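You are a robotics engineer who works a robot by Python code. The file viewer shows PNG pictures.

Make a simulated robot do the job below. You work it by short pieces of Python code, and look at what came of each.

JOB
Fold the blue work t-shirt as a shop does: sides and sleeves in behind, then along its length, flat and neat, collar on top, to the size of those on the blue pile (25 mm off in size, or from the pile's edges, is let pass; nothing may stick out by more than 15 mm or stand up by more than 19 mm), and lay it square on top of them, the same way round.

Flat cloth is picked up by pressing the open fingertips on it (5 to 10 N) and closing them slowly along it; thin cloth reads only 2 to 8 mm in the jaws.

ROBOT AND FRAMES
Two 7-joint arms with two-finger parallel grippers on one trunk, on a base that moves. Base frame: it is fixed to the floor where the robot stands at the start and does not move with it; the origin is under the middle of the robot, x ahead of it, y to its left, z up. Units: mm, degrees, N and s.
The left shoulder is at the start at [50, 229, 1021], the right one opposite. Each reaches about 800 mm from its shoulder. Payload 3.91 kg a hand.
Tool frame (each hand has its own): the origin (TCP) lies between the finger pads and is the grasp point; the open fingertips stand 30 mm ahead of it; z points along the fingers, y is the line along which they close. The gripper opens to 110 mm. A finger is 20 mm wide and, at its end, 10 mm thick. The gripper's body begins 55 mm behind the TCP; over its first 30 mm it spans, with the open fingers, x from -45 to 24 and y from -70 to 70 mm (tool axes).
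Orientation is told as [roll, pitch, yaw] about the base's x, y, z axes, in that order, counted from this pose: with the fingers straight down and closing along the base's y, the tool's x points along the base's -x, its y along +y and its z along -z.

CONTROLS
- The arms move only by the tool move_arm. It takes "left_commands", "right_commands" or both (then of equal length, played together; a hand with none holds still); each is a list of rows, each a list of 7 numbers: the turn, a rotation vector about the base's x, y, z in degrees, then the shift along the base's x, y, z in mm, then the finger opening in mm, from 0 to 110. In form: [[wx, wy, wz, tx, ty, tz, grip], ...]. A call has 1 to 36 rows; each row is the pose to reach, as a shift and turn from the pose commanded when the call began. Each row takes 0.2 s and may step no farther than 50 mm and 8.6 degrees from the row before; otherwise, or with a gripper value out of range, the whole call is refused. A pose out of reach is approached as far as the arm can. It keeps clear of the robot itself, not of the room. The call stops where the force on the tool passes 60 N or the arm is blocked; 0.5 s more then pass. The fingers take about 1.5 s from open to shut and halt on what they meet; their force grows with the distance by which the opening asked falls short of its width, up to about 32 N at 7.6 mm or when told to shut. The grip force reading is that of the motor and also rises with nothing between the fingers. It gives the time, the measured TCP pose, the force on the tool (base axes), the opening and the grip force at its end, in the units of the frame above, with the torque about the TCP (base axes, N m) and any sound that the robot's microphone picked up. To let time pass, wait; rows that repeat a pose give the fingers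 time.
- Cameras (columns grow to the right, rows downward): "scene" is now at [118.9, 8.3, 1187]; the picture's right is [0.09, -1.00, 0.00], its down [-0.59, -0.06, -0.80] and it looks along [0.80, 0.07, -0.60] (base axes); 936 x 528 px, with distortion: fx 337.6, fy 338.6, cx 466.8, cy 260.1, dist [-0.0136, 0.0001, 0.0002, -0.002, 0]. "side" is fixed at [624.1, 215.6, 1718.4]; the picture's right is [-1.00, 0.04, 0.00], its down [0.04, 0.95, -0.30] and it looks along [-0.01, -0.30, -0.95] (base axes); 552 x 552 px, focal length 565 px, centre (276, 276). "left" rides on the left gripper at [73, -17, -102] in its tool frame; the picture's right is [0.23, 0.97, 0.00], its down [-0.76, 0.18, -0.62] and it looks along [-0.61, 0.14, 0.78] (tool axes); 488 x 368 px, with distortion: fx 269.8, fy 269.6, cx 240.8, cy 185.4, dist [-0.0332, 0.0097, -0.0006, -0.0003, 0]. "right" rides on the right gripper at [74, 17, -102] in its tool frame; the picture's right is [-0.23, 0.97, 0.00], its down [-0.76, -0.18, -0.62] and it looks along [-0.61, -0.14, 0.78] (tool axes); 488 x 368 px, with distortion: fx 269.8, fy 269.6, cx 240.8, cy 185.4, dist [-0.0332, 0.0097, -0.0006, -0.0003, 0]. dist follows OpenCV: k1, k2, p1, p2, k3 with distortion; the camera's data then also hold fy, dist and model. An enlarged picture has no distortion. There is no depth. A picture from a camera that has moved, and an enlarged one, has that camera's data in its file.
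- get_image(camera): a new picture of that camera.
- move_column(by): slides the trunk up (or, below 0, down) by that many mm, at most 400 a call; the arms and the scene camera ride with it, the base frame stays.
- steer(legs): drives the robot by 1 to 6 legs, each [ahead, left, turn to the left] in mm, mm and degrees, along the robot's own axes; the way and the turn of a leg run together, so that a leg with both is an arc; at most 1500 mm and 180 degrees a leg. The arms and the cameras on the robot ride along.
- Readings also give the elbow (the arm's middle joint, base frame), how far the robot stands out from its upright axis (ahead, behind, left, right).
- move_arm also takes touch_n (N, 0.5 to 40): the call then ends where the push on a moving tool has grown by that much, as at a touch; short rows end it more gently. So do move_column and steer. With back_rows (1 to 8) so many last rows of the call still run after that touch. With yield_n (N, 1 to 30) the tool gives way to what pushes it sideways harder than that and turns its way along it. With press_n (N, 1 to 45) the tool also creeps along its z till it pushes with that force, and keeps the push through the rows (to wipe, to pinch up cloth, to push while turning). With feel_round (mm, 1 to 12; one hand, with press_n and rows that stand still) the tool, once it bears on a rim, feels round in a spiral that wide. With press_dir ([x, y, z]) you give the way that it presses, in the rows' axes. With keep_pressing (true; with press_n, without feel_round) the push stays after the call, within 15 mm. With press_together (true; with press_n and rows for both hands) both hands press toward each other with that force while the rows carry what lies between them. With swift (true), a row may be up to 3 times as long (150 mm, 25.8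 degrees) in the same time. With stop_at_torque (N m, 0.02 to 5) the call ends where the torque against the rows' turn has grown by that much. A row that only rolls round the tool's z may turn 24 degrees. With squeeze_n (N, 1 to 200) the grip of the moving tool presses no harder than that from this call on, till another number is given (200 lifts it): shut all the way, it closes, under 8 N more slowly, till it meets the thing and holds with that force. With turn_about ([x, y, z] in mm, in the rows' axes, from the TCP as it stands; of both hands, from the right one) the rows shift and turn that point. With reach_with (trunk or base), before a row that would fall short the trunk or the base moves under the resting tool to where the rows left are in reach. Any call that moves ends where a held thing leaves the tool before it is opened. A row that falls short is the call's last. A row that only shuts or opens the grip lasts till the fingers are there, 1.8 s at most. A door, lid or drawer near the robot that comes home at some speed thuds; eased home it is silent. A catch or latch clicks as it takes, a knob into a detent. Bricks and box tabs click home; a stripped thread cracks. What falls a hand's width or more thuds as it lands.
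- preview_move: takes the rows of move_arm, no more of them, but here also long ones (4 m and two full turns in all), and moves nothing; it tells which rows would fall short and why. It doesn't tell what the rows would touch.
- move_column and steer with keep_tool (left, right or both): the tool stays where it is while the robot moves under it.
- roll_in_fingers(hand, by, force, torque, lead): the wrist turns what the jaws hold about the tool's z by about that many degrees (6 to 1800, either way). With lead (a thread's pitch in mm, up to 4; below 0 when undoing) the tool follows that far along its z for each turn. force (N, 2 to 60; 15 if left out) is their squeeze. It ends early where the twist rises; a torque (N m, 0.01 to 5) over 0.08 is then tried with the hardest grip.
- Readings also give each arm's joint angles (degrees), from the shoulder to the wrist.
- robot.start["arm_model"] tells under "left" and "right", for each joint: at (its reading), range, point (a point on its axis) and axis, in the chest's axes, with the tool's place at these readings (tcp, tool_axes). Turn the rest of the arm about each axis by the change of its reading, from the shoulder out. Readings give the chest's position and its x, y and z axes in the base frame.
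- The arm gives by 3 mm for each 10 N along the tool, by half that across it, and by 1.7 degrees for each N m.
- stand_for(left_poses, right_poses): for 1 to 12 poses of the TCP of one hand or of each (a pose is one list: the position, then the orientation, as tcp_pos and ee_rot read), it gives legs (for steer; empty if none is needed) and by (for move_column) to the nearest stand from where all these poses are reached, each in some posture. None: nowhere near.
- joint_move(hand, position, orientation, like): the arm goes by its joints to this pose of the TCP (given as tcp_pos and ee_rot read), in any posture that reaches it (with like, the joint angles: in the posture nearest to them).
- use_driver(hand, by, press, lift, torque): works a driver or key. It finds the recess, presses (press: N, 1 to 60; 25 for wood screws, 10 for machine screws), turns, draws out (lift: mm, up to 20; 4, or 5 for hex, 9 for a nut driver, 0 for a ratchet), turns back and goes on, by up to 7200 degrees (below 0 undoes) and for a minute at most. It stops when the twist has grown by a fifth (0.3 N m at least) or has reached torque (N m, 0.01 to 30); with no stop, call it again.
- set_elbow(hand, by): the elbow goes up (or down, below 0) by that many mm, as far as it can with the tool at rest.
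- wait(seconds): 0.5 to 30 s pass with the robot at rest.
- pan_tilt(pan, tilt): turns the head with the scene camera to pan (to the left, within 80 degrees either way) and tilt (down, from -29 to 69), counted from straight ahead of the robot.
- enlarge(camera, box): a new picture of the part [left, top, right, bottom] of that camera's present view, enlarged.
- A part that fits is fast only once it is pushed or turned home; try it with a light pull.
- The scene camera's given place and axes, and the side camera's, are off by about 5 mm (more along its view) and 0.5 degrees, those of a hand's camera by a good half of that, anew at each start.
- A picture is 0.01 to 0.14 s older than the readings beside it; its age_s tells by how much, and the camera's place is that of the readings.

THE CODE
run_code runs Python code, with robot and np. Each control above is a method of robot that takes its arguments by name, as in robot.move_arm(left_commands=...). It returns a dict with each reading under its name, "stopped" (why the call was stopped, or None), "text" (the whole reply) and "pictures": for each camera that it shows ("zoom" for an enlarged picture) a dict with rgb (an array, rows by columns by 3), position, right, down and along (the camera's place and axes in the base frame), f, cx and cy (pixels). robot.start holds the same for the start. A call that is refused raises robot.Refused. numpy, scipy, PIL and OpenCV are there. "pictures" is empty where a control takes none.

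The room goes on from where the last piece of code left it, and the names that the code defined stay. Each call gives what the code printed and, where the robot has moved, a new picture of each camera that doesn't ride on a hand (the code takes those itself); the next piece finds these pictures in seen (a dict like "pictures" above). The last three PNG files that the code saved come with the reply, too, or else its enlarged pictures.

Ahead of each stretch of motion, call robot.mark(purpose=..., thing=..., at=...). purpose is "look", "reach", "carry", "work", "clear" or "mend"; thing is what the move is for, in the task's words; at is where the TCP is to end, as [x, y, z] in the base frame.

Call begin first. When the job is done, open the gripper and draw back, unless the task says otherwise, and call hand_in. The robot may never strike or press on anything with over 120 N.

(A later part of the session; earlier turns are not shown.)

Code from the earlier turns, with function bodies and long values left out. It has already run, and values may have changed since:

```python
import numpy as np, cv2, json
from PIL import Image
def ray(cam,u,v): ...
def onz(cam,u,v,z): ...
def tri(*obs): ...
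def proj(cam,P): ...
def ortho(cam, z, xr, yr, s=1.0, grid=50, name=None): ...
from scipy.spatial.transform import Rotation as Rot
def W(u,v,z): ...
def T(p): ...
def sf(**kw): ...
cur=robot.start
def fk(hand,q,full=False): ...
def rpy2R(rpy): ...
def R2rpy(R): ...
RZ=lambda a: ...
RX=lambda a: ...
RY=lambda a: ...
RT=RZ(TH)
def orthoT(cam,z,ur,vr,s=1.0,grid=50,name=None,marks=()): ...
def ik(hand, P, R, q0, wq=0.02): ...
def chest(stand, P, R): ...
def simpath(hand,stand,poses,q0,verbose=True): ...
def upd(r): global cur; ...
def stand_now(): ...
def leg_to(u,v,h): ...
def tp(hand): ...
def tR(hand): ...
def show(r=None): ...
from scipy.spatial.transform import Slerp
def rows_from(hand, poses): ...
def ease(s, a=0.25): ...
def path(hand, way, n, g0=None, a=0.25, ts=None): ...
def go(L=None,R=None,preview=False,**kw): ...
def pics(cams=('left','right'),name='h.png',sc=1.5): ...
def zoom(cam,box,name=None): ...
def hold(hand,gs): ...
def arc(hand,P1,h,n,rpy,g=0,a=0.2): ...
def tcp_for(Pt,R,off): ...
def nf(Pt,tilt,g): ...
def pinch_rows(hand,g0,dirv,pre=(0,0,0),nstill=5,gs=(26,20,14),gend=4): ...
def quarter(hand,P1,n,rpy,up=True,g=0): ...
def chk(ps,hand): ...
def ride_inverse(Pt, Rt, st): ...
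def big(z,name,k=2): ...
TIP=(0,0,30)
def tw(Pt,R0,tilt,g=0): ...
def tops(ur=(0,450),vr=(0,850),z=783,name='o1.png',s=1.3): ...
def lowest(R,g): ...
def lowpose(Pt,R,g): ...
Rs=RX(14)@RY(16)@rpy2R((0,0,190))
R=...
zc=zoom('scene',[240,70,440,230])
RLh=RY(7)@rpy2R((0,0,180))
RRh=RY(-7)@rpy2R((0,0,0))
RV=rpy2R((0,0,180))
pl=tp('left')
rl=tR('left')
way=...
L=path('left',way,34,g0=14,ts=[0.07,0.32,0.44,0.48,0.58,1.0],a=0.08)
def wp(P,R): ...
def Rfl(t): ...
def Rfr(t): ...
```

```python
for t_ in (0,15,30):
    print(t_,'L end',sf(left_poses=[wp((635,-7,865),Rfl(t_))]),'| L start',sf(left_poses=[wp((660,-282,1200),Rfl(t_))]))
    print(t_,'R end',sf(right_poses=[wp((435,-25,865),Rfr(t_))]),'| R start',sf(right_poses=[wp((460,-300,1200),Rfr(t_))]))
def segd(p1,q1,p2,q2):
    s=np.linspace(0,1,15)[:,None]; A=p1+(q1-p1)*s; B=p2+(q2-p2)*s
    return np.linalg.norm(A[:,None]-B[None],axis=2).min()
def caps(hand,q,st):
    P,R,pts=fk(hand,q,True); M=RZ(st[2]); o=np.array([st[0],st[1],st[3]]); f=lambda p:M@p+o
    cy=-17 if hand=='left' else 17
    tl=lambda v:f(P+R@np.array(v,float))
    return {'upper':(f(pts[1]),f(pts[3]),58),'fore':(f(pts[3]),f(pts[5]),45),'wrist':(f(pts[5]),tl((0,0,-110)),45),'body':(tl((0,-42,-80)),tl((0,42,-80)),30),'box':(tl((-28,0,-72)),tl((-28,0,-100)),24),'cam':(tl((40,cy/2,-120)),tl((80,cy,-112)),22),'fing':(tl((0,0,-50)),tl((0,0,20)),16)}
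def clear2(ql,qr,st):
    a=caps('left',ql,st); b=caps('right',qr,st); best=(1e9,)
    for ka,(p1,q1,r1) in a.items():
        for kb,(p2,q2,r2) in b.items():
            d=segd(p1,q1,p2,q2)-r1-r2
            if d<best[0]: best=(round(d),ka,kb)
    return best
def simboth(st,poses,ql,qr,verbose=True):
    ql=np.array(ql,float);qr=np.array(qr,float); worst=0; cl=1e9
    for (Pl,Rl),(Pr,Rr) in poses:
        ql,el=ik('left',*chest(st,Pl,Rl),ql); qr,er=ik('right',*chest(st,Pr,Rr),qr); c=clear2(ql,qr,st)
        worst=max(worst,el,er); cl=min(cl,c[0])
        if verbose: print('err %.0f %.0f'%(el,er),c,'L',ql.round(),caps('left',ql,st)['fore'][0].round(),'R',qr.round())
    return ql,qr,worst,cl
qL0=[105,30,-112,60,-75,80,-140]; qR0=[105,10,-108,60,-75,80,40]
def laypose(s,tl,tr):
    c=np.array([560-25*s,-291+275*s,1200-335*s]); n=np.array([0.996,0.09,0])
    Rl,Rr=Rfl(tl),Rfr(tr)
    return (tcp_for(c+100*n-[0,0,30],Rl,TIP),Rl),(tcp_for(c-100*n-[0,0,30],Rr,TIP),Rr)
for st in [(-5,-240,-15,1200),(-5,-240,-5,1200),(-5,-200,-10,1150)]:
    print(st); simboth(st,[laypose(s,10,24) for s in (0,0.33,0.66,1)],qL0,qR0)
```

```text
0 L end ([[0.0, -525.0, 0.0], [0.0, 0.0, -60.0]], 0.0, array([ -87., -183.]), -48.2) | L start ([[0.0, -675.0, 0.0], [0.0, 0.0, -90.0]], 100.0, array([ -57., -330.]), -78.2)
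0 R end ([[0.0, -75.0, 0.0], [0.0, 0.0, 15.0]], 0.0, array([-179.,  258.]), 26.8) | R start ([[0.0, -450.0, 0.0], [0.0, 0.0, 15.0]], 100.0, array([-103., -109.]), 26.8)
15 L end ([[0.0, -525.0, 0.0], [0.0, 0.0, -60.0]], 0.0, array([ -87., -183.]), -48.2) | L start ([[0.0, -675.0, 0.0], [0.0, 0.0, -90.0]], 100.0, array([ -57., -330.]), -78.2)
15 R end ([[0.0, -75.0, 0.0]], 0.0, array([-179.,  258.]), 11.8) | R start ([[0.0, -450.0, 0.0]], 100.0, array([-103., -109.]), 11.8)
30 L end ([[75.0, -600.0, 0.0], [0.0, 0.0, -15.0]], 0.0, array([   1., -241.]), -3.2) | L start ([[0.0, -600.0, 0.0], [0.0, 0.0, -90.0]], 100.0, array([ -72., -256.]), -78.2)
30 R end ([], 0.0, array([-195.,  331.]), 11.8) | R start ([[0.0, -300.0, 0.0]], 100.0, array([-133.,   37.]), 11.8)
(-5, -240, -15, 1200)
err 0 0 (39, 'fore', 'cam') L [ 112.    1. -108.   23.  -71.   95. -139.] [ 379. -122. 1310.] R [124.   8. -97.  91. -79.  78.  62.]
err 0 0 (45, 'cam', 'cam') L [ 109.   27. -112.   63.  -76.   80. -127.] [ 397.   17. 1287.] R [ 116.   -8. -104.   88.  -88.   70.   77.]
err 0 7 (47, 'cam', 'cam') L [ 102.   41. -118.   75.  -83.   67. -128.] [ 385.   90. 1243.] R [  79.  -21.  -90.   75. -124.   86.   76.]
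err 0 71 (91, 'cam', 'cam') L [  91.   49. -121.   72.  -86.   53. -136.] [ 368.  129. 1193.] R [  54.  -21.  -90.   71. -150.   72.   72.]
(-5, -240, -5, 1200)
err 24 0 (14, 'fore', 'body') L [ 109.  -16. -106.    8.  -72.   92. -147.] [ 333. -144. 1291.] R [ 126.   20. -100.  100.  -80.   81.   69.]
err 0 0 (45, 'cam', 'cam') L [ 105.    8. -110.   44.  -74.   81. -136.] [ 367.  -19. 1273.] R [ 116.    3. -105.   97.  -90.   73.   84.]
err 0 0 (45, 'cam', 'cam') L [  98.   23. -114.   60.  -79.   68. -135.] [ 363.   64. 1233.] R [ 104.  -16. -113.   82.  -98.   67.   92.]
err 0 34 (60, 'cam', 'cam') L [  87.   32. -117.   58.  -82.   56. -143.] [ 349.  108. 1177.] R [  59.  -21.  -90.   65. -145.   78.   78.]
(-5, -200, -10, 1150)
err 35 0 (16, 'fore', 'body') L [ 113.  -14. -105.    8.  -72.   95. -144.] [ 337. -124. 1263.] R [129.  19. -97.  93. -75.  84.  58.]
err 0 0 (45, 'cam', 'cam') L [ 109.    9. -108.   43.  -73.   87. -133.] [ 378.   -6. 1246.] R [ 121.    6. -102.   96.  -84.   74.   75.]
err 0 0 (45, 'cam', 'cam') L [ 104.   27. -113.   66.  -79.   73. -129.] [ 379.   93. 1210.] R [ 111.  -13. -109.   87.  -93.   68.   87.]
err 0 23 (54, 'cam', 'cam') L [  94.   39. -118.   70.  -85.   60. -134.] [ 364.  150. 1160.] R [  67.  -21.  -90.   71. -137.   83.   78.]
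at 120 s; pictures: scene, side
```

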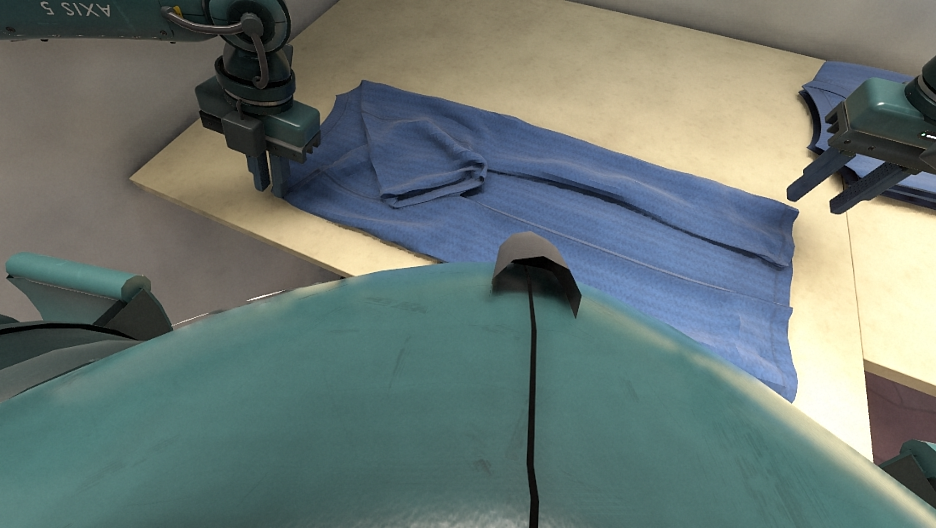

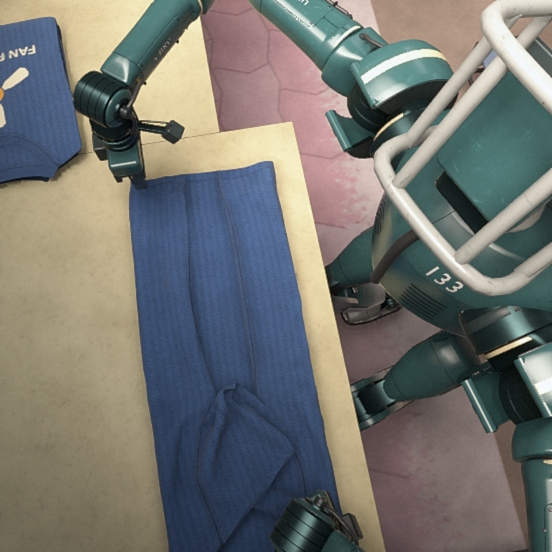

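```python
def okstand(u,v): 
    return u<=0 and (np.hypot(u-12,v-5)>=195 and v<-50 or u<=-150)
res={0:[],1:[],1.25:[]}
for s,zs in ((0,(1260,)),(1,(1060,))):
  for u in (0,-40,-80):
    for v in (-380,-300,-240,-200,-180):
      if not okstand(u,v): continue
      for h in (-40,-30,-20,-10,0,10):
        for z in zs:
            ql,qr,w,c=simboth((u,v,h,z),[laypose(s,8,20)],qL0,qR0,False)
            if w<1: res[s].append((c,u,v,h,int(ql[3]),int(qr[3]),int(ql[1]),int(qr[1])))
for s in (0,1): print(s,sorted(res[s],key=lambda r:-min(r[4],r[5]))[:14])
print('length fold')
def pairpose(v,z,ul=96,ur=296):
    return (tcp_for((ul,v,z-30),RLh,TIP),RLh),(tcp_for((ur,v,z-30),RRh,TIP),RRh)
for st,ps in [((-250,0,45,1021),[(95,816),(30,822),(120,1000),(300,1070)]),((-250,355,45,1021),[(400,1080),(560,1000),(665,830)]),((-230,60,35,1021),[(95,816),(30,822),(120,1000),(300,1070)]),((-240,370,38,1021),[(400,1080),(560,1000),(665,830)])]:
    print(st); simboth(st,[pairpose(*p) for p in ps],[110,30,-115,90,-80,80,20],[107,60,-104,100,-84,90,-110])
```

```text
0 [(37, 0, -200, -40, 73, 71, 46, -15), (37, 0, -300, -30, 73, 70, 45, -19), (37, 0, -240, -40, 78, 68, 53, -20), (37, 0, -240, -30, 65, 78, 35, -9), (37, 0, -300, -20, 59, 80, 27, -8), (37, 0, -200, -30, 58, 81, 28, -3), (37, 0, -380, -10, 51, 76, 21, -11), (37, -40, -240, -30, 50, 65, 30, -15), (37, 0, -240, -20, 48, 88, 17, 1), (37, -40, -300, -20, 40, 69, 20, -12), (37, -40, -200, -30, 40, 69, 22, -9), (37, 0, -300, -10, 38, 90, 7, 3), (37, 0, -200, -20, 37, 92, 8, 8), (4, -40, -380, -10, 23, 65, 9, -14)]
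1 [(37, 0, -200, 0, 56, 74, 22, -18), (-10, 0, -240, 10, 34, 74, 5, -14), (2, 0, -200, 10, 33, 85, 1, -7), (1, -40, -200, 0, 33, 65, 12, -19)]
length fold
(-250, 0, 45, 1021)
err 0 0 (-37, 'cam', 'cam') L [  98.  -21. -101.   74.  -74.   84.   48.] [ -87.  304. 1057.] R [ 102.   62. -107.  108.  -94.   82.  -89.]
err 32 0 (-4, 'cam', 'cam') L [ 88. -21. -90.  81. -87.  88.  57.] [ -85.  305. 1009.] R [ 104.   75. -107.  116.  -96.   84.  -94.]
err 0 0 (-37, 'cam', 'cam') L [106. -19. -74.  66. -74. 110.  46.] [ -99.  306. 1106.] R [118.  54. -98.  96. -79. 103. -93.]
err 0 0 (-37, 'cam', 'cam') L [118.  -4. -88.  54. -65. 113.  17.] [-157.  362. 1167.] R [ 117.   13.  -97.   41.  -79.  107. -107.]
(-250, 355, 45, 1021)
err 27 0 (-9, 'cam', 'cam') L [136. -21. -90.  61. -40.  96.  40.] [-145.  600. 1223.] R [ 135.   60. -103.   95.  -72.  113. -100.]
err 0 0 (-37, 'cam', 'cam') L [ 124.   -9. -102.   69.  -49.   94.   28.] [-151.  685. 1188.] R [ 119.   38. -104.   80.  -75.   97.  -95.]
err 0 0 (-37, 'cam', 'cam') L [ 108.   -0. -116.   74.  -62.   78.   20.] [-152.  749. 1106.] R [  99.   21. -108.   62.  -82.   80.  -95.]
(-230, 60, 35, 1021)
err 0 0 (-37, 'cam', 'cam') L [ 104.  -18. -105.   84.  -67.   76.   61.] [ -25.  344. 1088.] R [ 101.   57. -107.  111.  -94.   81.  -92.]
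err 22 0 (-16, 'cam', 'cam') L [ 87. -21. -90.  83. -86.  89.  69.] [ -15.  332. 1008.] R [ 103.   70. -107.  117.  -95.   83.  -98.]
err 0 0 (-37, 'cam', 'cam') L [105. -14. -73.  78. -72. 109.  63.] [ -33.  362. 1102.] R [118.  49. -97.  99. -77. 101. -96.]
err 0 0 (-37, 'cam', 'cam') L [116.   9. -81.  77. -62. 113.  40.] [-112.  460. 1160.] R [ 118.   11.  -95.   51.  -76.  105. -105.]
(-240, 370, 38, 1021)
err 5 0 (-33, 'cam', 'cam') L [134. -21. -90.  59. -41. 101.  46.] [-102.  603. 1218.] R [ 128.   53.  -95.   93.  -73.  112. -101.]
err 0 0 (-37, 'cam', 'cam') L [ 124.    1. -101.   80.  -51.   93.   37.] [-127.  728. 1191.] R [115.  30. -98.  77. -77.  98. -96.]
err 0 0 (-37, 'cam', 'cam') L [ 108.   11. -115.   86.  -66.   77.   29.] [-133.  794. 1110.] R [  96.   12. -104.   58.  -85.   82.  -97.]
at 120 s; pictures: none, as the robot has not moved
```

```python
def lay2(s,f=0,roll=0,dv=0):
    c=np.array([560-25*s,-291+275*s+dv,1200-335*s]); n=np.array([0.996,0.09,0])
    Rl=RZ(5)@RX(-roll)@RY(-14-f)@rpy2R((0,0,180)); Rr=RZ(5)@RX(-roll)@RY(-f)@rpy2R((0,0,0))
    return (tcp_for(c-100*n-[0,0,30],Rl,TIP),Rl),(tcp_for(c+100*n-[0,0,30],Rr,TIP),Rr)
print(lay2(0,0,30)[0][1][:,2].round(2))
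qL2=[105,10,-108,60,-75,80,30]; qR2=[105,30,-112,60,-75,80,-110]
def search(poses,us,vs,hs,zs,n=10):
    out=[]
    for u in us:
        for v in vs:
            if not okstand(u,v): continue
            for h in hs:
                for z in zs:
                    ql,qr,w,c=simboth((u,v,h,z),poses,qL2,qR2,False)
                    if w<1 and c>10: out.append((c,u,v,h,z,int(ql[3]),int(qr[3]),int(ql[1]),int(qr[1])))
    return sorted(out,key=lambda r:-min(r[5],r[6],3*(r[7]+23),3*(r[8]+23)))[:n]
print('start',search([lay2(0,5,35)],(-20,-60),(-420,-360,-300,-240),(10,20,30,40,50),(1130,1200)))
print('end',search([lay2(1,5,0)],(-20,-60),(-260,-220,-190),(10,20,30,40,50,60),(1030,1130)))
print('end+70',search([lay2(1,5,-15,70)],(-20,-60),(-220,-190),(20,30,40,50,60),(1030,)))
print('all',search([lay2(0,8,40),lay2(0.5,8,30),lay2(1,8,0)],(-20,-50),(-300,-260,-220),(20,30,40),(1090,1130)))
```

```text
[ 0.28 -0.46 -0.84]
start [(30, -20, -300, 40, 1200, 65, 52, -16, 29), (19, -20, -420, 50, 1200, 53, 33, -17, 20)]
end [(39, -20, -220, 40, 1030, 79, 48, -4, 23), (39, -20, -220, 40, 1130, 77, 45, -6, 22), (39, -20, -190, 40, 1030, 79, 56, -8, 30), (39, -20, -190, 40, 1130, 76, 54, -10, 28), (39, -20, -190, 30, 1030, 89, 33, 4, 8), (39, -20, -260, 40, 1030, 79, 30, 0, 12), (39, -20, -260, 50, 1030, 67, 54, -13, 34), (39, -20, -190, 30, 1130, 87, 29, 2, 7), (39, -60, -190, 40, 1030, 65, 39, -14, 24), (39, -20, -260, 40, 1130, 77, 26, -1, 10)]
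end+70 [(39, -20, -190, 40, 1030, 78, 51, -8, 27), (39, -20, -220, 40, 1030, 78, 40, -4, 20), (39, -60, -190, 40, 1030, 63, 29, -14, 19), (39, -20, -190, 30, 1030, 89, 20, 4, 2), (39, -20, -220, 50, 1030, 66, 60, -17, 40), (39, -20, -190, 50, 1030, 66, 67, -20, 46)]
all []
at 120 s; pictures: none, as the robot has not moved
```

```python
RLh=RY(4)@rpy2R((0,0,0)); RRh=RY(-10)@rpy2R((0,0,-180)); print(RLh[:,2].round(2),RRh[:,2].round(2))
A=(-220,70,-14)
pl1,rl1=ride_inverse((298,90,875),RLh,A); pr1,rr1=ride_inverse((92,96,880),RRh,A); print(pl1,pr1)
pl=tp('left'); rl=tR('left'); Rp=rpy2R((0,0,112))
way=[(pl+np.array([6,0,35]),rl,14),((192,492,862),Rp,14),((200,482,818.5),Rp,14),((200,482,818.5),Rp,14),((206,494,866),rpy2R((0,0,96)),20),(pl1,rl1,38)]
L=path('left',way,36,g0=14,ts=[0.07,0.40,0.52,0.56,0.67,1.0],a=0.06)
R=path('right',[((215,170,885),rpy2R((0,0,-70)),38),((120,270,885),RY(-5)@rpy2R((0,0,-125)),38),(pr1,rr1,38)],36,g0=38,ts=[0.35,0.66,1.0],a=0.1)
print(chk(L,'left'),chk(R,'right'))
ql,qr,w,c=simboth(stand_now(),[((a[0],a[1]),(b[0],b[1])) for a,b in zip(L,R)][2::3],cur['left_joint angles'],cur['right_joint angles'])
t=go(L,R,preview=True)
print('at A'); ql,qr,w,c=simboth(A+(1021,),[((tcp_for((298,v,z),RLh,TIP),RLh),(tcp_for((96,v,z),RRh,TIP),RRh)) for v,z in [(90,788),(-90,795),(-30,930),(100,1040)]],ql,qr)
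print('at B'); simboth((-260,470,-14,1021),[((tcp_for((298,v,z),RLh,TIP),RLh),(tcp_for((96,v,z),RRh,TIP),RRh)) for v,z in [(400,1000),(500,900),(560,800),(620,800)]],ql,qr);
```

```text
[-0.07  0.   -1.  ] [ 0.17  0.   -0.98]
[262.91423153 574.53672507 875.        ] [ 74.83717802 490.28103123 880.        ]
(np.float64(31.9), np.float64(7.4)) (np.float64(23.3), np.float64(6.2))
err 0 0 (342, 'upper', 'upper') L [ 114.   61. -117.  119.  -82.  101.   54.] [ -97.  855. 1081.] R [ 107.   68. -104.  108.  -83.   90. -121.]
err 0 0 (342, 'upper', 'upper') L [ 114.   58. -114.  119.  -82.   98.   40.] [ -79.  847. 1087.] R [ 109.   67. -104.  113.  -82.   91.  -97.]
err 0 0 (314, 'wrist', 'cam') L [ 110.   46. -109.  117.  -80.   92.   29.] [ -22.  814. 1095.] R [ 110.   65. -104.  117.  -81.   90.  -73.]
err 0 0 (192, 'cam', 'cam') L [ 107.   33. -104.  111.  -79.   86.   14.] [  30.  769. 1094.] R [ 111.   63. -104.  122.  -79.   89.  -47.]
err 0 0 (119, 'cam', 'cam') L [ 104.   29. -101.  107.  -80.   83.   -3.] [  48.  752. 1084.] R [ 112.   60. -104.  127.  -79.   87.  -22.]
err 0 0 (109, 'cam', 'cam') L [ 100.   27. -103.  105.  -84.   79.   -3.] [  59.  743. 1065.] R [ 113.   56. -103.  133.  -79.   85.    4.]
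err 0 0 (93, 'cam', 'cam') L [ 100.   27. -103.  105.  -83.   80.   -7.] [  58.  743. 1067.] R [ 115.   48. -103.  137.  -79.   82.   31.]
err 0 0 (63, 'cam', 'cam') L [103.  29. -99. 104. -80.  84. -23.] [  50.  750. 1082.] R [ 116.   38. -102.  137.  -78.   80.   55.]
err 0 0 (42, 'cam', 'cam') L [102.  30. -98. 102. -79.  86. -46.] [  45.  758. 1077.] R [ 115.   27. -101.  133.  -79.   77.   71.]
err 0 0 (28, 'cam', 'cam') L [101.  32. -97.  98. -79.  88. -70.] [  41.  764. 1071.] R [ 115.   14. -100.  126.  -79.   75.   84.]
err 0 0 (25, 'cam', 'cam') L [100.  33. -96.  92. -79.  90. -95.] [  39.  768. 1065.] R [115.   2. -99. 115. -80.  74.  93.]
err 0 0 (32, 'cam', 'cam') L [  99.   33.  -95.   87.  -79.   91. -112.] [  40.  768. 1062.] R [115.  -4. -99. 108. -80.  74.  96.]
every row is in reach
at A
err 0 0 (34, 'cam', 'cam') L [  94.   32.  -98.   87.  -83.   86. -112.] [ 184.  360. 1036.] R [ 109.   -5. -106.  110.  -88.   69.  100.]
err 0 0 (34, 'cam', 'cam') L [  92.   -2.  -96.   51.  -81.   88. -113.] [ 177.  177. 1030.] R [ 114.   29. -116.  130.  -92.   65.   84.]
err 0 0 (34, 'cam', 'cam') L [ 105.    9.  -90.   61.  -74.  100. -112.] [ 181.  235. 1100.] R [126.  22. -98. 120. -68.  78.  81.]
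err 0 0 (34, 'cam', 'cam') L [ 116.   26.  -87.   70.  -69.  113. -117.] [ 163.  334. 1146.] R [135.  -1. -87.  92. -55.  89.  80.]
at B
err 0 0 (34, 'cam', 'cam') L [ 111.    6.  -90.   43.  -73.  109. -125.] [ 128.  620. 1131.] R [128.  15. -93. 103. -62.  86.  73.]
err 0 0 (34, 'cam', 'cam') L [ 103.   29.  -93.   74.  -77.   98. -121.] [ 142.  744. 1083.] R [121.  -4. -99.  98. -70.  75.  85.]
err 0 0 (34, 'cam', 'cam') L [  95.   40.  -97.   83.  -83.   88. -124.] [ 131.  798. 1038.] R [ 113.  -18. -107.   90.  -78.   67.   91.]
err 0 19 (38, 'cam', 'cam') L [  95.   49.  -98.   86.  -83.   89. -129.] [ 110.  840. 1038.] R [  89.  -21.  -90.   83. -101.   87.   90.]
at 120 s; pictures: scene, side
```

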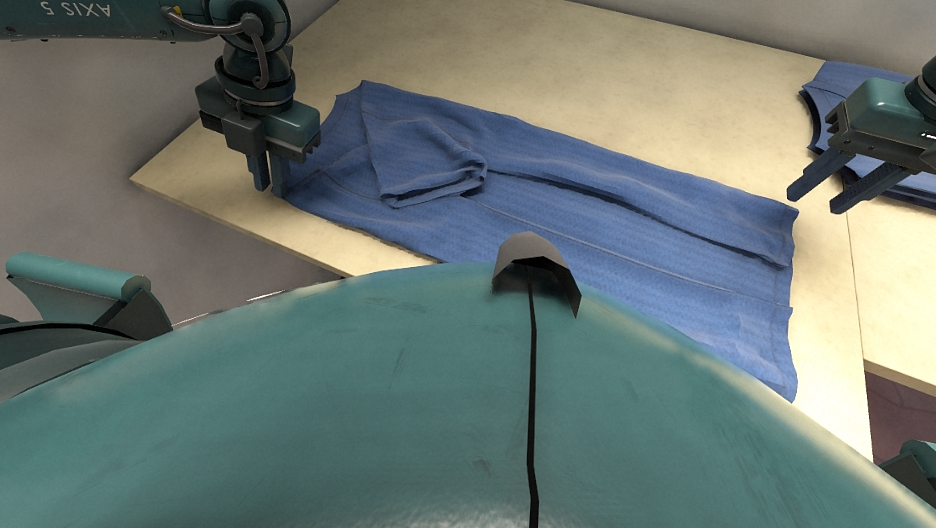

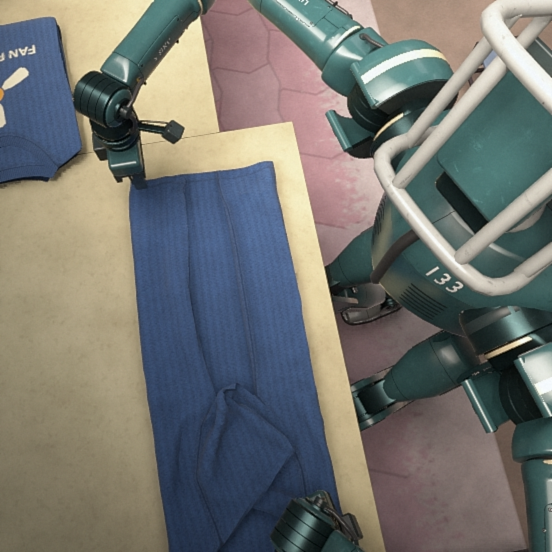

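```python
robot.mark(purpose='reach',thing='hem of the blue t-shirt',at=list(W(298,90,816)))
go(L,R)
if cur['stopped'] is None:
    leg=[float(x) for x in leg_to(*A)]; print(leg)
    upd(robot.steer(legs=[leg])); show(); H=pics(); sc,sd=tops()
```

```text
t 127.7 stopped None stand [-194.7  331.1   11.8 1021.7]
left tcp [263.6 575.  875.1] rpy [ 0.3  4.  25.9] F [-0.2 -0.3  0.2] open 36.5 gf 0.1 elb [  41.  768. 1065.] q [ 100.   32.  -96.   87.  -78.   91. -112.]
right tcp [ 74.7 490.9 879.5] rpy [   0.     9.8 -153.9] F [-0.3 -0.3 -0.1] open 37.0 gf 0.1 elb [ 169.  215. 1150.] q [115.  -3. -99. 109. -79.  73.  96.]
["left joints allow a turn about the tool's z of: [60.0, -290.0]", "right joints allow a turn about the tool's z of: [90.0, -270.0]"]
[-20.4, -263.7, -25.8]
t 130.6 stopped None stand [-219.    79.   -14.7 1021.4]
left tcp [295.5  90.3 875.1] rpy [ 0.4  4.  -0.5] F [ 0.2  0.1 -0.1] open 36.5 gf 0.1 elb [ 183.  362. 1065.] q [ 100.   32.  -96.   87.  -78.   91. -111.]
right tcp [ 89.2  98.3 879.3] rpy [  0.    9.8 179.1] F [-0.3 -0.1 -0.1] open 37.0 gf 0.0 elb [  50. -190. 1150.] q [115.  -3. -99. 109. -79.  73.  96.]
at 131 s; pictures: scene, side, h.png, o1.png
```

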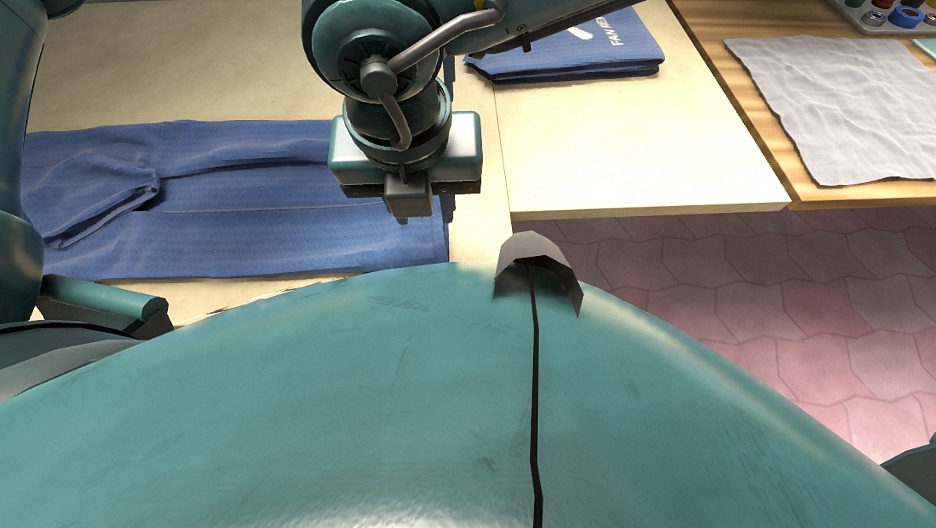

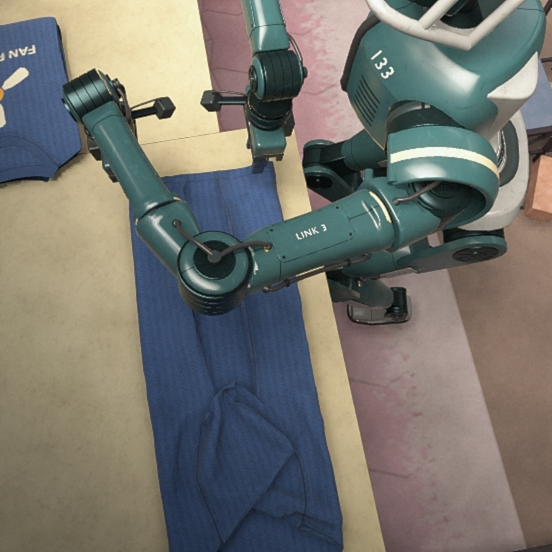

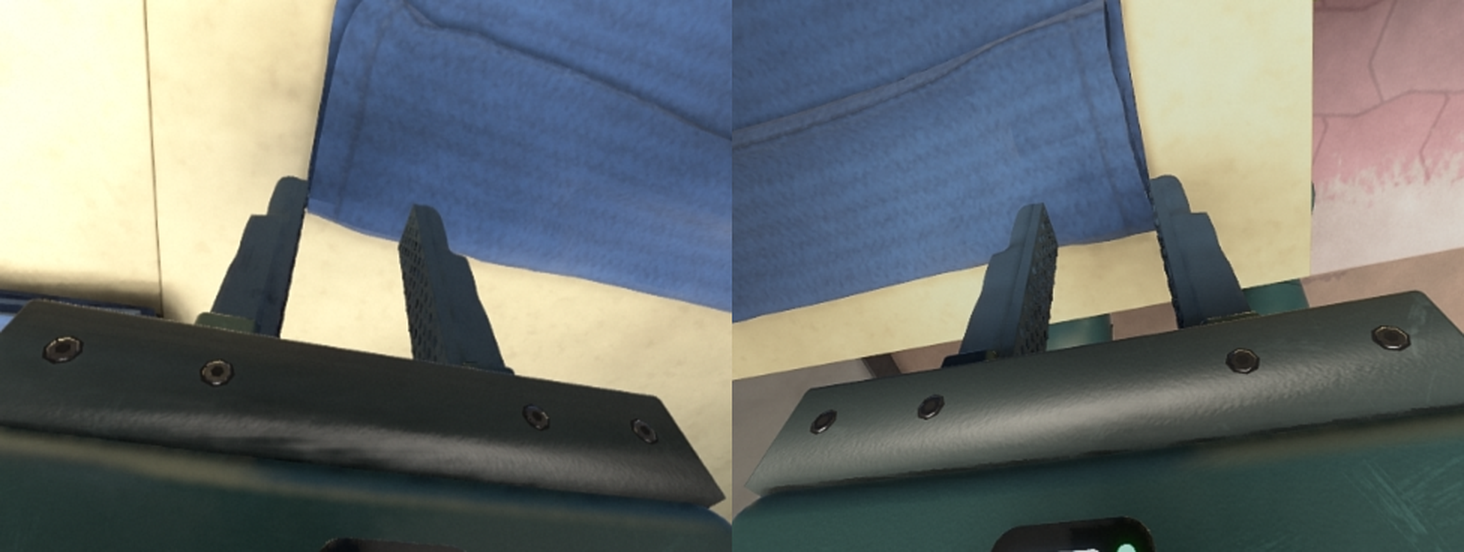

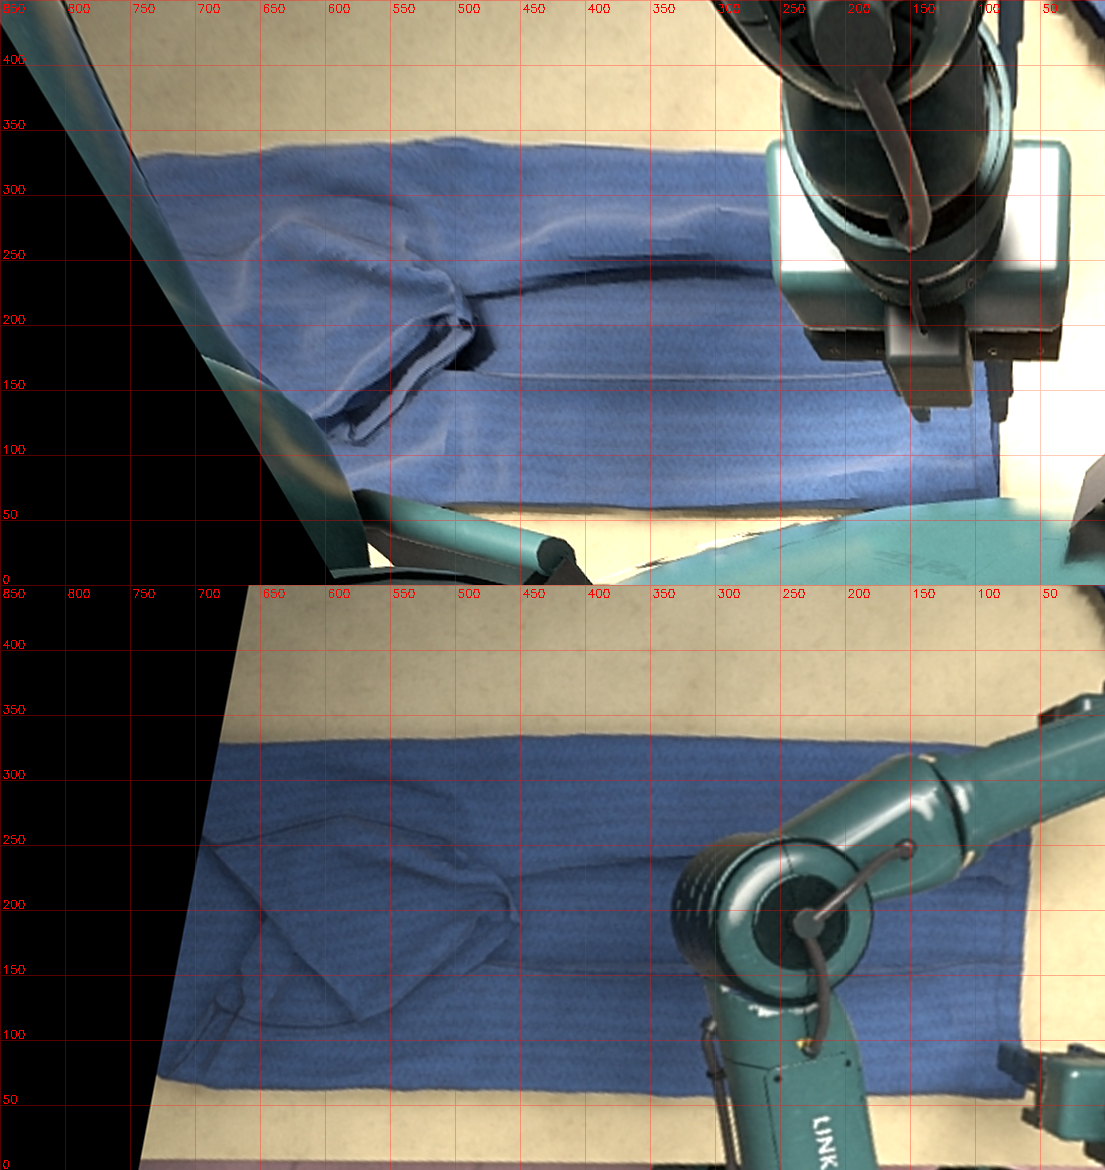

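```python
a=orthoT(H['left'],784,(200,360),(20,180),3.4,20)
b=orthoT(H['right'],789,(30,190),(20,180),3.4,20)
Image.fromarray(np.clip(np.hstack([a,b])*1.1,0,255).astype(np.uint8)).save('o1.png')
```

```text
at 131 s; pictures: o1.png
```

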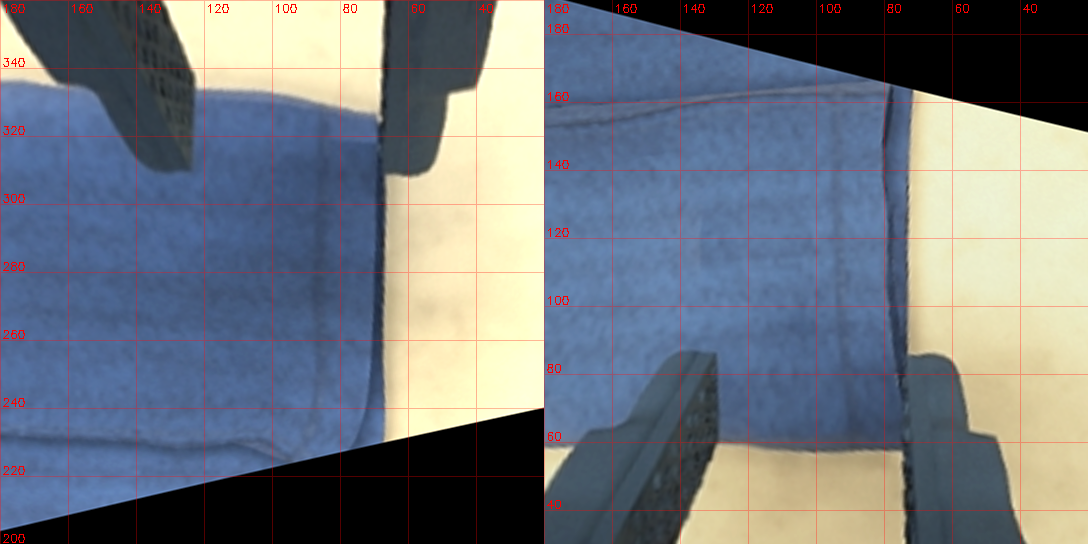

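```python
go(path('left',[(tcp_for((296,101,793),RLh,TIP),RLh,42)],5,g0=38),path('right',[(tcp_for((95,109,799),RRh,TIP),RRh,42)],5,g0=38))
robot.mark(purpose='work',thing='pinch the hem of the blue t-shirt',at=list(W(298,101,813)))
def pinch2(hand,g0,d,gs,nstill=5,nend=3):
    P=tp(hand); R=tR(hand); d=np.array(d,float); out=[(P,R,g0)]*nstill; n=len(gs)
    for i,g in enumerate(gs): out.append((P+d*(i+1)/n,R,g))
    return out+[(P+d,R,0)]*nend
gs=[36,30,24,18,12,0]
go(pinch2('left',42,(0,-3,0),gs),pinch2('right',42,(0,-3,0),gs),press_n=8); H=pics()
```

```text
t 132.1 stopped None stand [-219.    78.7  -14.7 1021.4]
left tcp [297.7 100.6 823. ] rpy [-0.1  4.  -0.1] F [-0.3  0.3  0. ] open 42.6 gf 0.1 elb [ 183.  371. 1040.] q [  94.   34.  -98.   88.  -82.   86. -112.]
right tcp [ 90.3 108.8 828.3] rpy [   0.1    9.8 -180. ] F [-0.1  0.   0.1] open 40.1 gf 0.1 elb [  62. -171. 1124.] q [ 111.   -7. -105.  108.  -85.   69.   98.]
["left joints allow a turn about the tool's z of: [60.0, -300.0]", "right joints allow a turn about the tool's z of: [70.0, -270.0]"]
t 140.4 stopped None stand [-219.    78.7  -14.7 1021.7]
left tcp [297.2  97.6 812.8] rpy [-0.2  3.7 -0.1] F [-1.2  1.7  8.3] open 3.6 gf 32.3 elb [ 184.  369. 1034.] q [  93.   34.  -98.   88.  -83.   85. -112.]
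right tcp [ 91.8 107.  816.7] rpy [ -0.1  10.  179.9] F [0.  0.7 7.2] open 3.4 gf 10.5 elb [  64. -171. 1118.] q [ 109.   -8. -106.  108.  -87.   68.   99.]
["left joints allow a turn about the tool's z of: [60.0, -300.0]", "right joints allow a turn about the tool's z of: [70.0, -270.0]"]
at 140 s; pictures: scene, side, h.png
```

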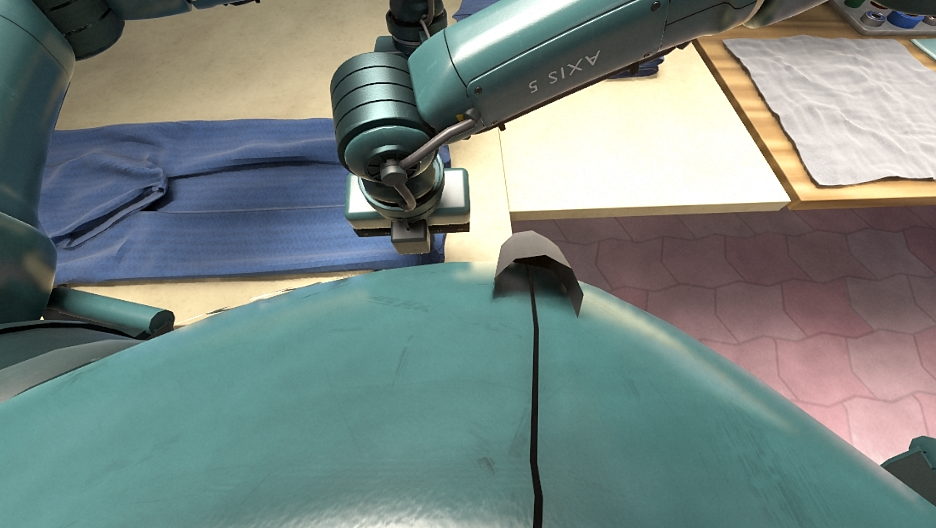

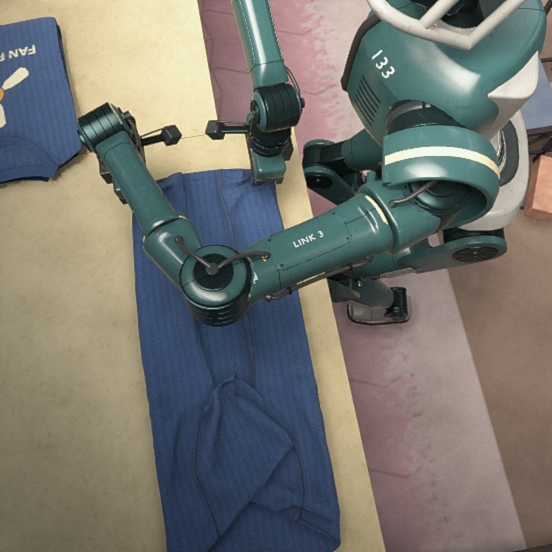

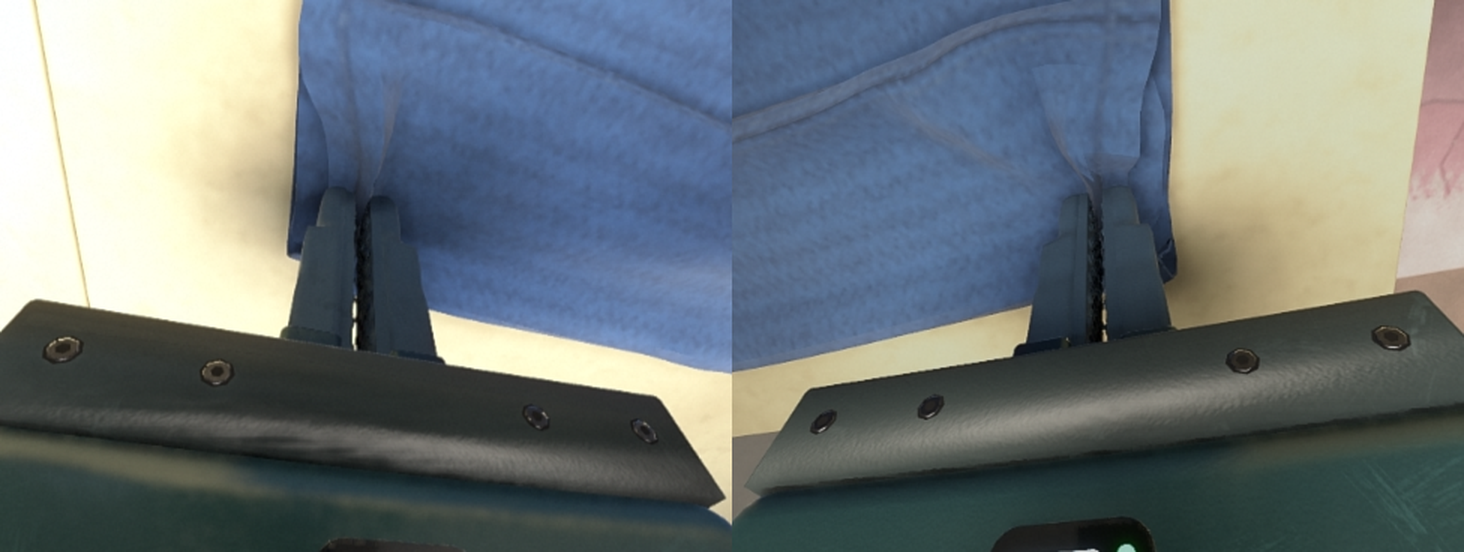

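```python
zl=zoom('left',[170,20,330,200]); big(zl,'z1.png'); zr=zoom('right',[170,20,330,210]); big(zr,'z2.png')
```

```text
at 140 s; pictures: z1.png, z2.png
```

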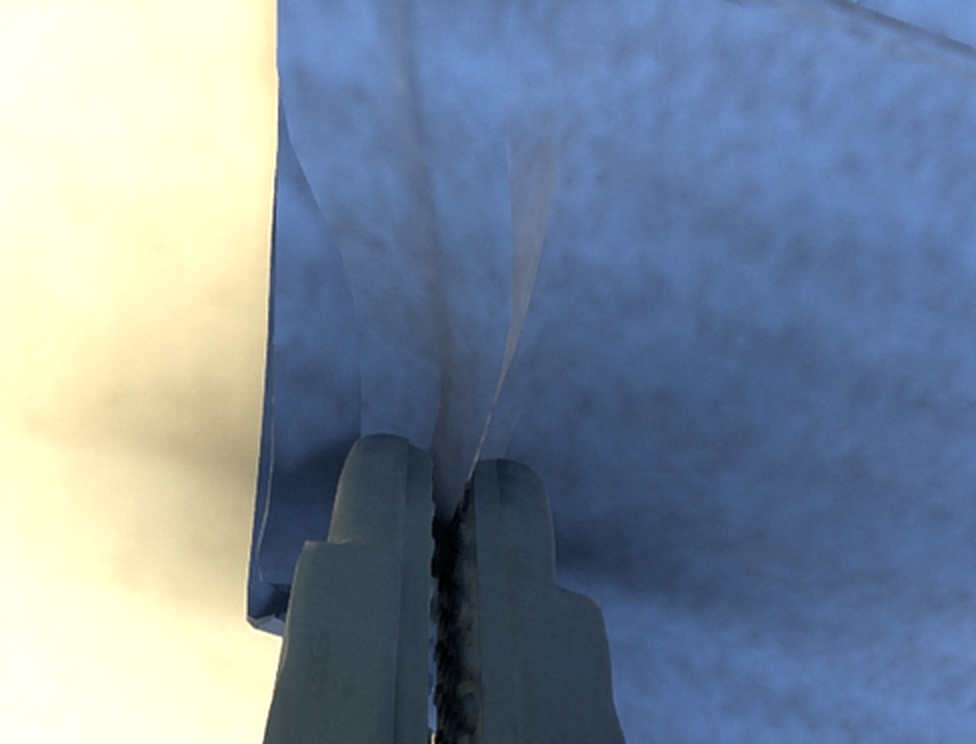

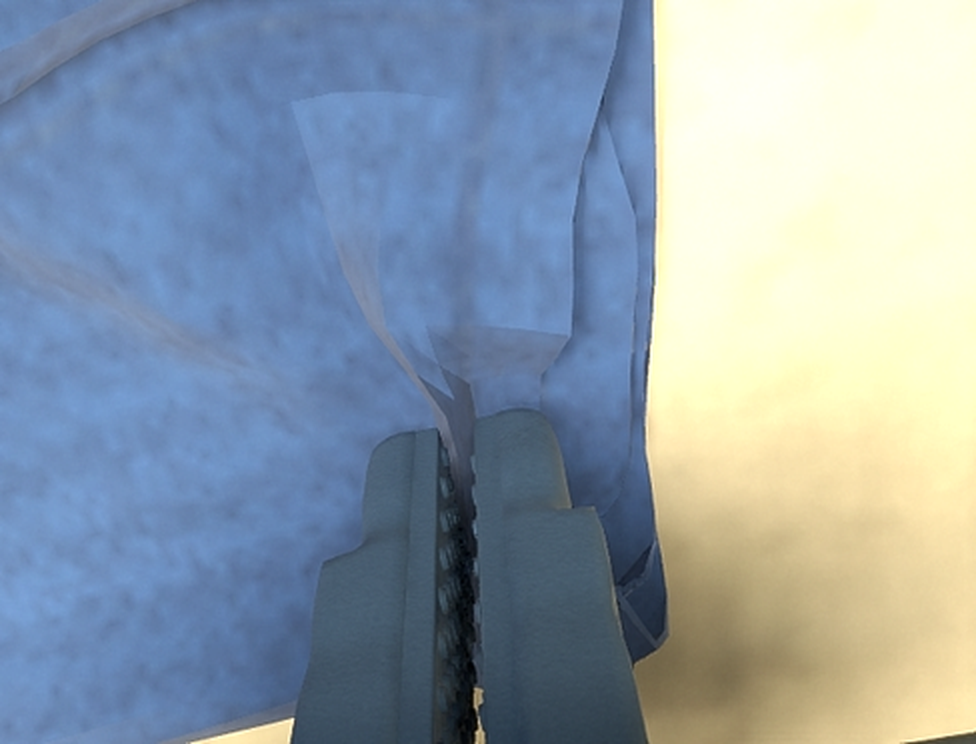

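```python
robot.mark(purpose='mend',thing='grip on the hem of the blue t-shirt',at=list(W(296,70,813)))
def unpinch(hand,g0,g1,d,n=4,dz=0):
    P=tp(hand); R=tR(hand); d=np.array(d,float); out=[]
    for i in range(1,n+1):
        g=g0+(g1-g0)*i/n; out.append((P+d*(g-g0)/2+np.array([0,0,dz]),R,g))
    return out
RLe=RX(6)@rpy2R((0,0,0)); RRe=RX(6)@RY(-4)@rpy2R((0,0,-180)); print(RLe[:,2].round(2),RRe[:,2].round(2))
L=unpinch('left',3.6,42,(0,-1,0),dz=2); R=unpinch('right',3.4,42,(0,-1,0),dz=2)
def blend(a,b,n):
    S=Slerp([0,1],Rot.from_matrix(np.array([a[1],b[1]])))
    return [(a[0]+(b[0]-a[0])*x,S(x).as_matrix(),a[2]+(b[2]-a[2])*x) for x in np.arange(1,n+1)/n]
L+=[L[-1]]; R+=[R[-1]]
L+=blend(L[-1],(L[-1][0]+np.array([0,0,12]),L[-1][1],42),1); R+=blend(R[-1],(R[-1][0]+np.array([0,0,12]),R[-1][1],42),1)
L+=blend(L[-1],(tcp_for((296,66,803),RLe,TIP),RLe,50),3); R+=blend(R[-1],(tcp_for((95,74,808),RRe,TIP),RRe,50),3)
print(chk(L,'left'),chk(R,'right'))
t=go(L,R,preview=True)
if 'every row' in t:
    go(L,R); H=pics()
    a=orthoT(H['left'],783,(200,360),(0,160),3.4,20)
    b=orthoT(H['right'],788,(30,190),(0,160),3.4,20)
    Image.fromarray(np.clip(np.hstack([a,b])*1.1,0,255).astype(np.uint8)).save('o1.png')
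```

```text
[ 0.    0.1  -0.99] [ 0.07  0.1  -0.99]
(np.float64(12.0), np.float64(2.4)) (np.float64(12.0), np.float64(2.8))
every row is in reach
t 142.7 stopped None stand [-219.    78.7  -14.7 1021.7]
left tcp [295.6  63.1 828.8] rpy [6.2 0.4 0.2] F [-0.2  0.2 -0.3] open 50.2 gf 0.0 elb [ 193.  322. 1049.] q [  96.   25. -100.   84.  -85.   90. -106.]
right tcp [ 93.6  69.8 834.5] rpy [ -6.1   3.8 179.6] F [-0.1  0.1  0. ] open 50.2 gf 0.1 elb [  55. -237. 1111.] q [ 108.    5. -104.  112.  -82.   66.   90.]
["left joints allow a turn about the tool's z of: [60.0, -280.0]", "right joints allow a turn about the tool's z of: [80.0, -260.0]"]
at 143 s; pictures: scene, side, h.png, o1.png
```

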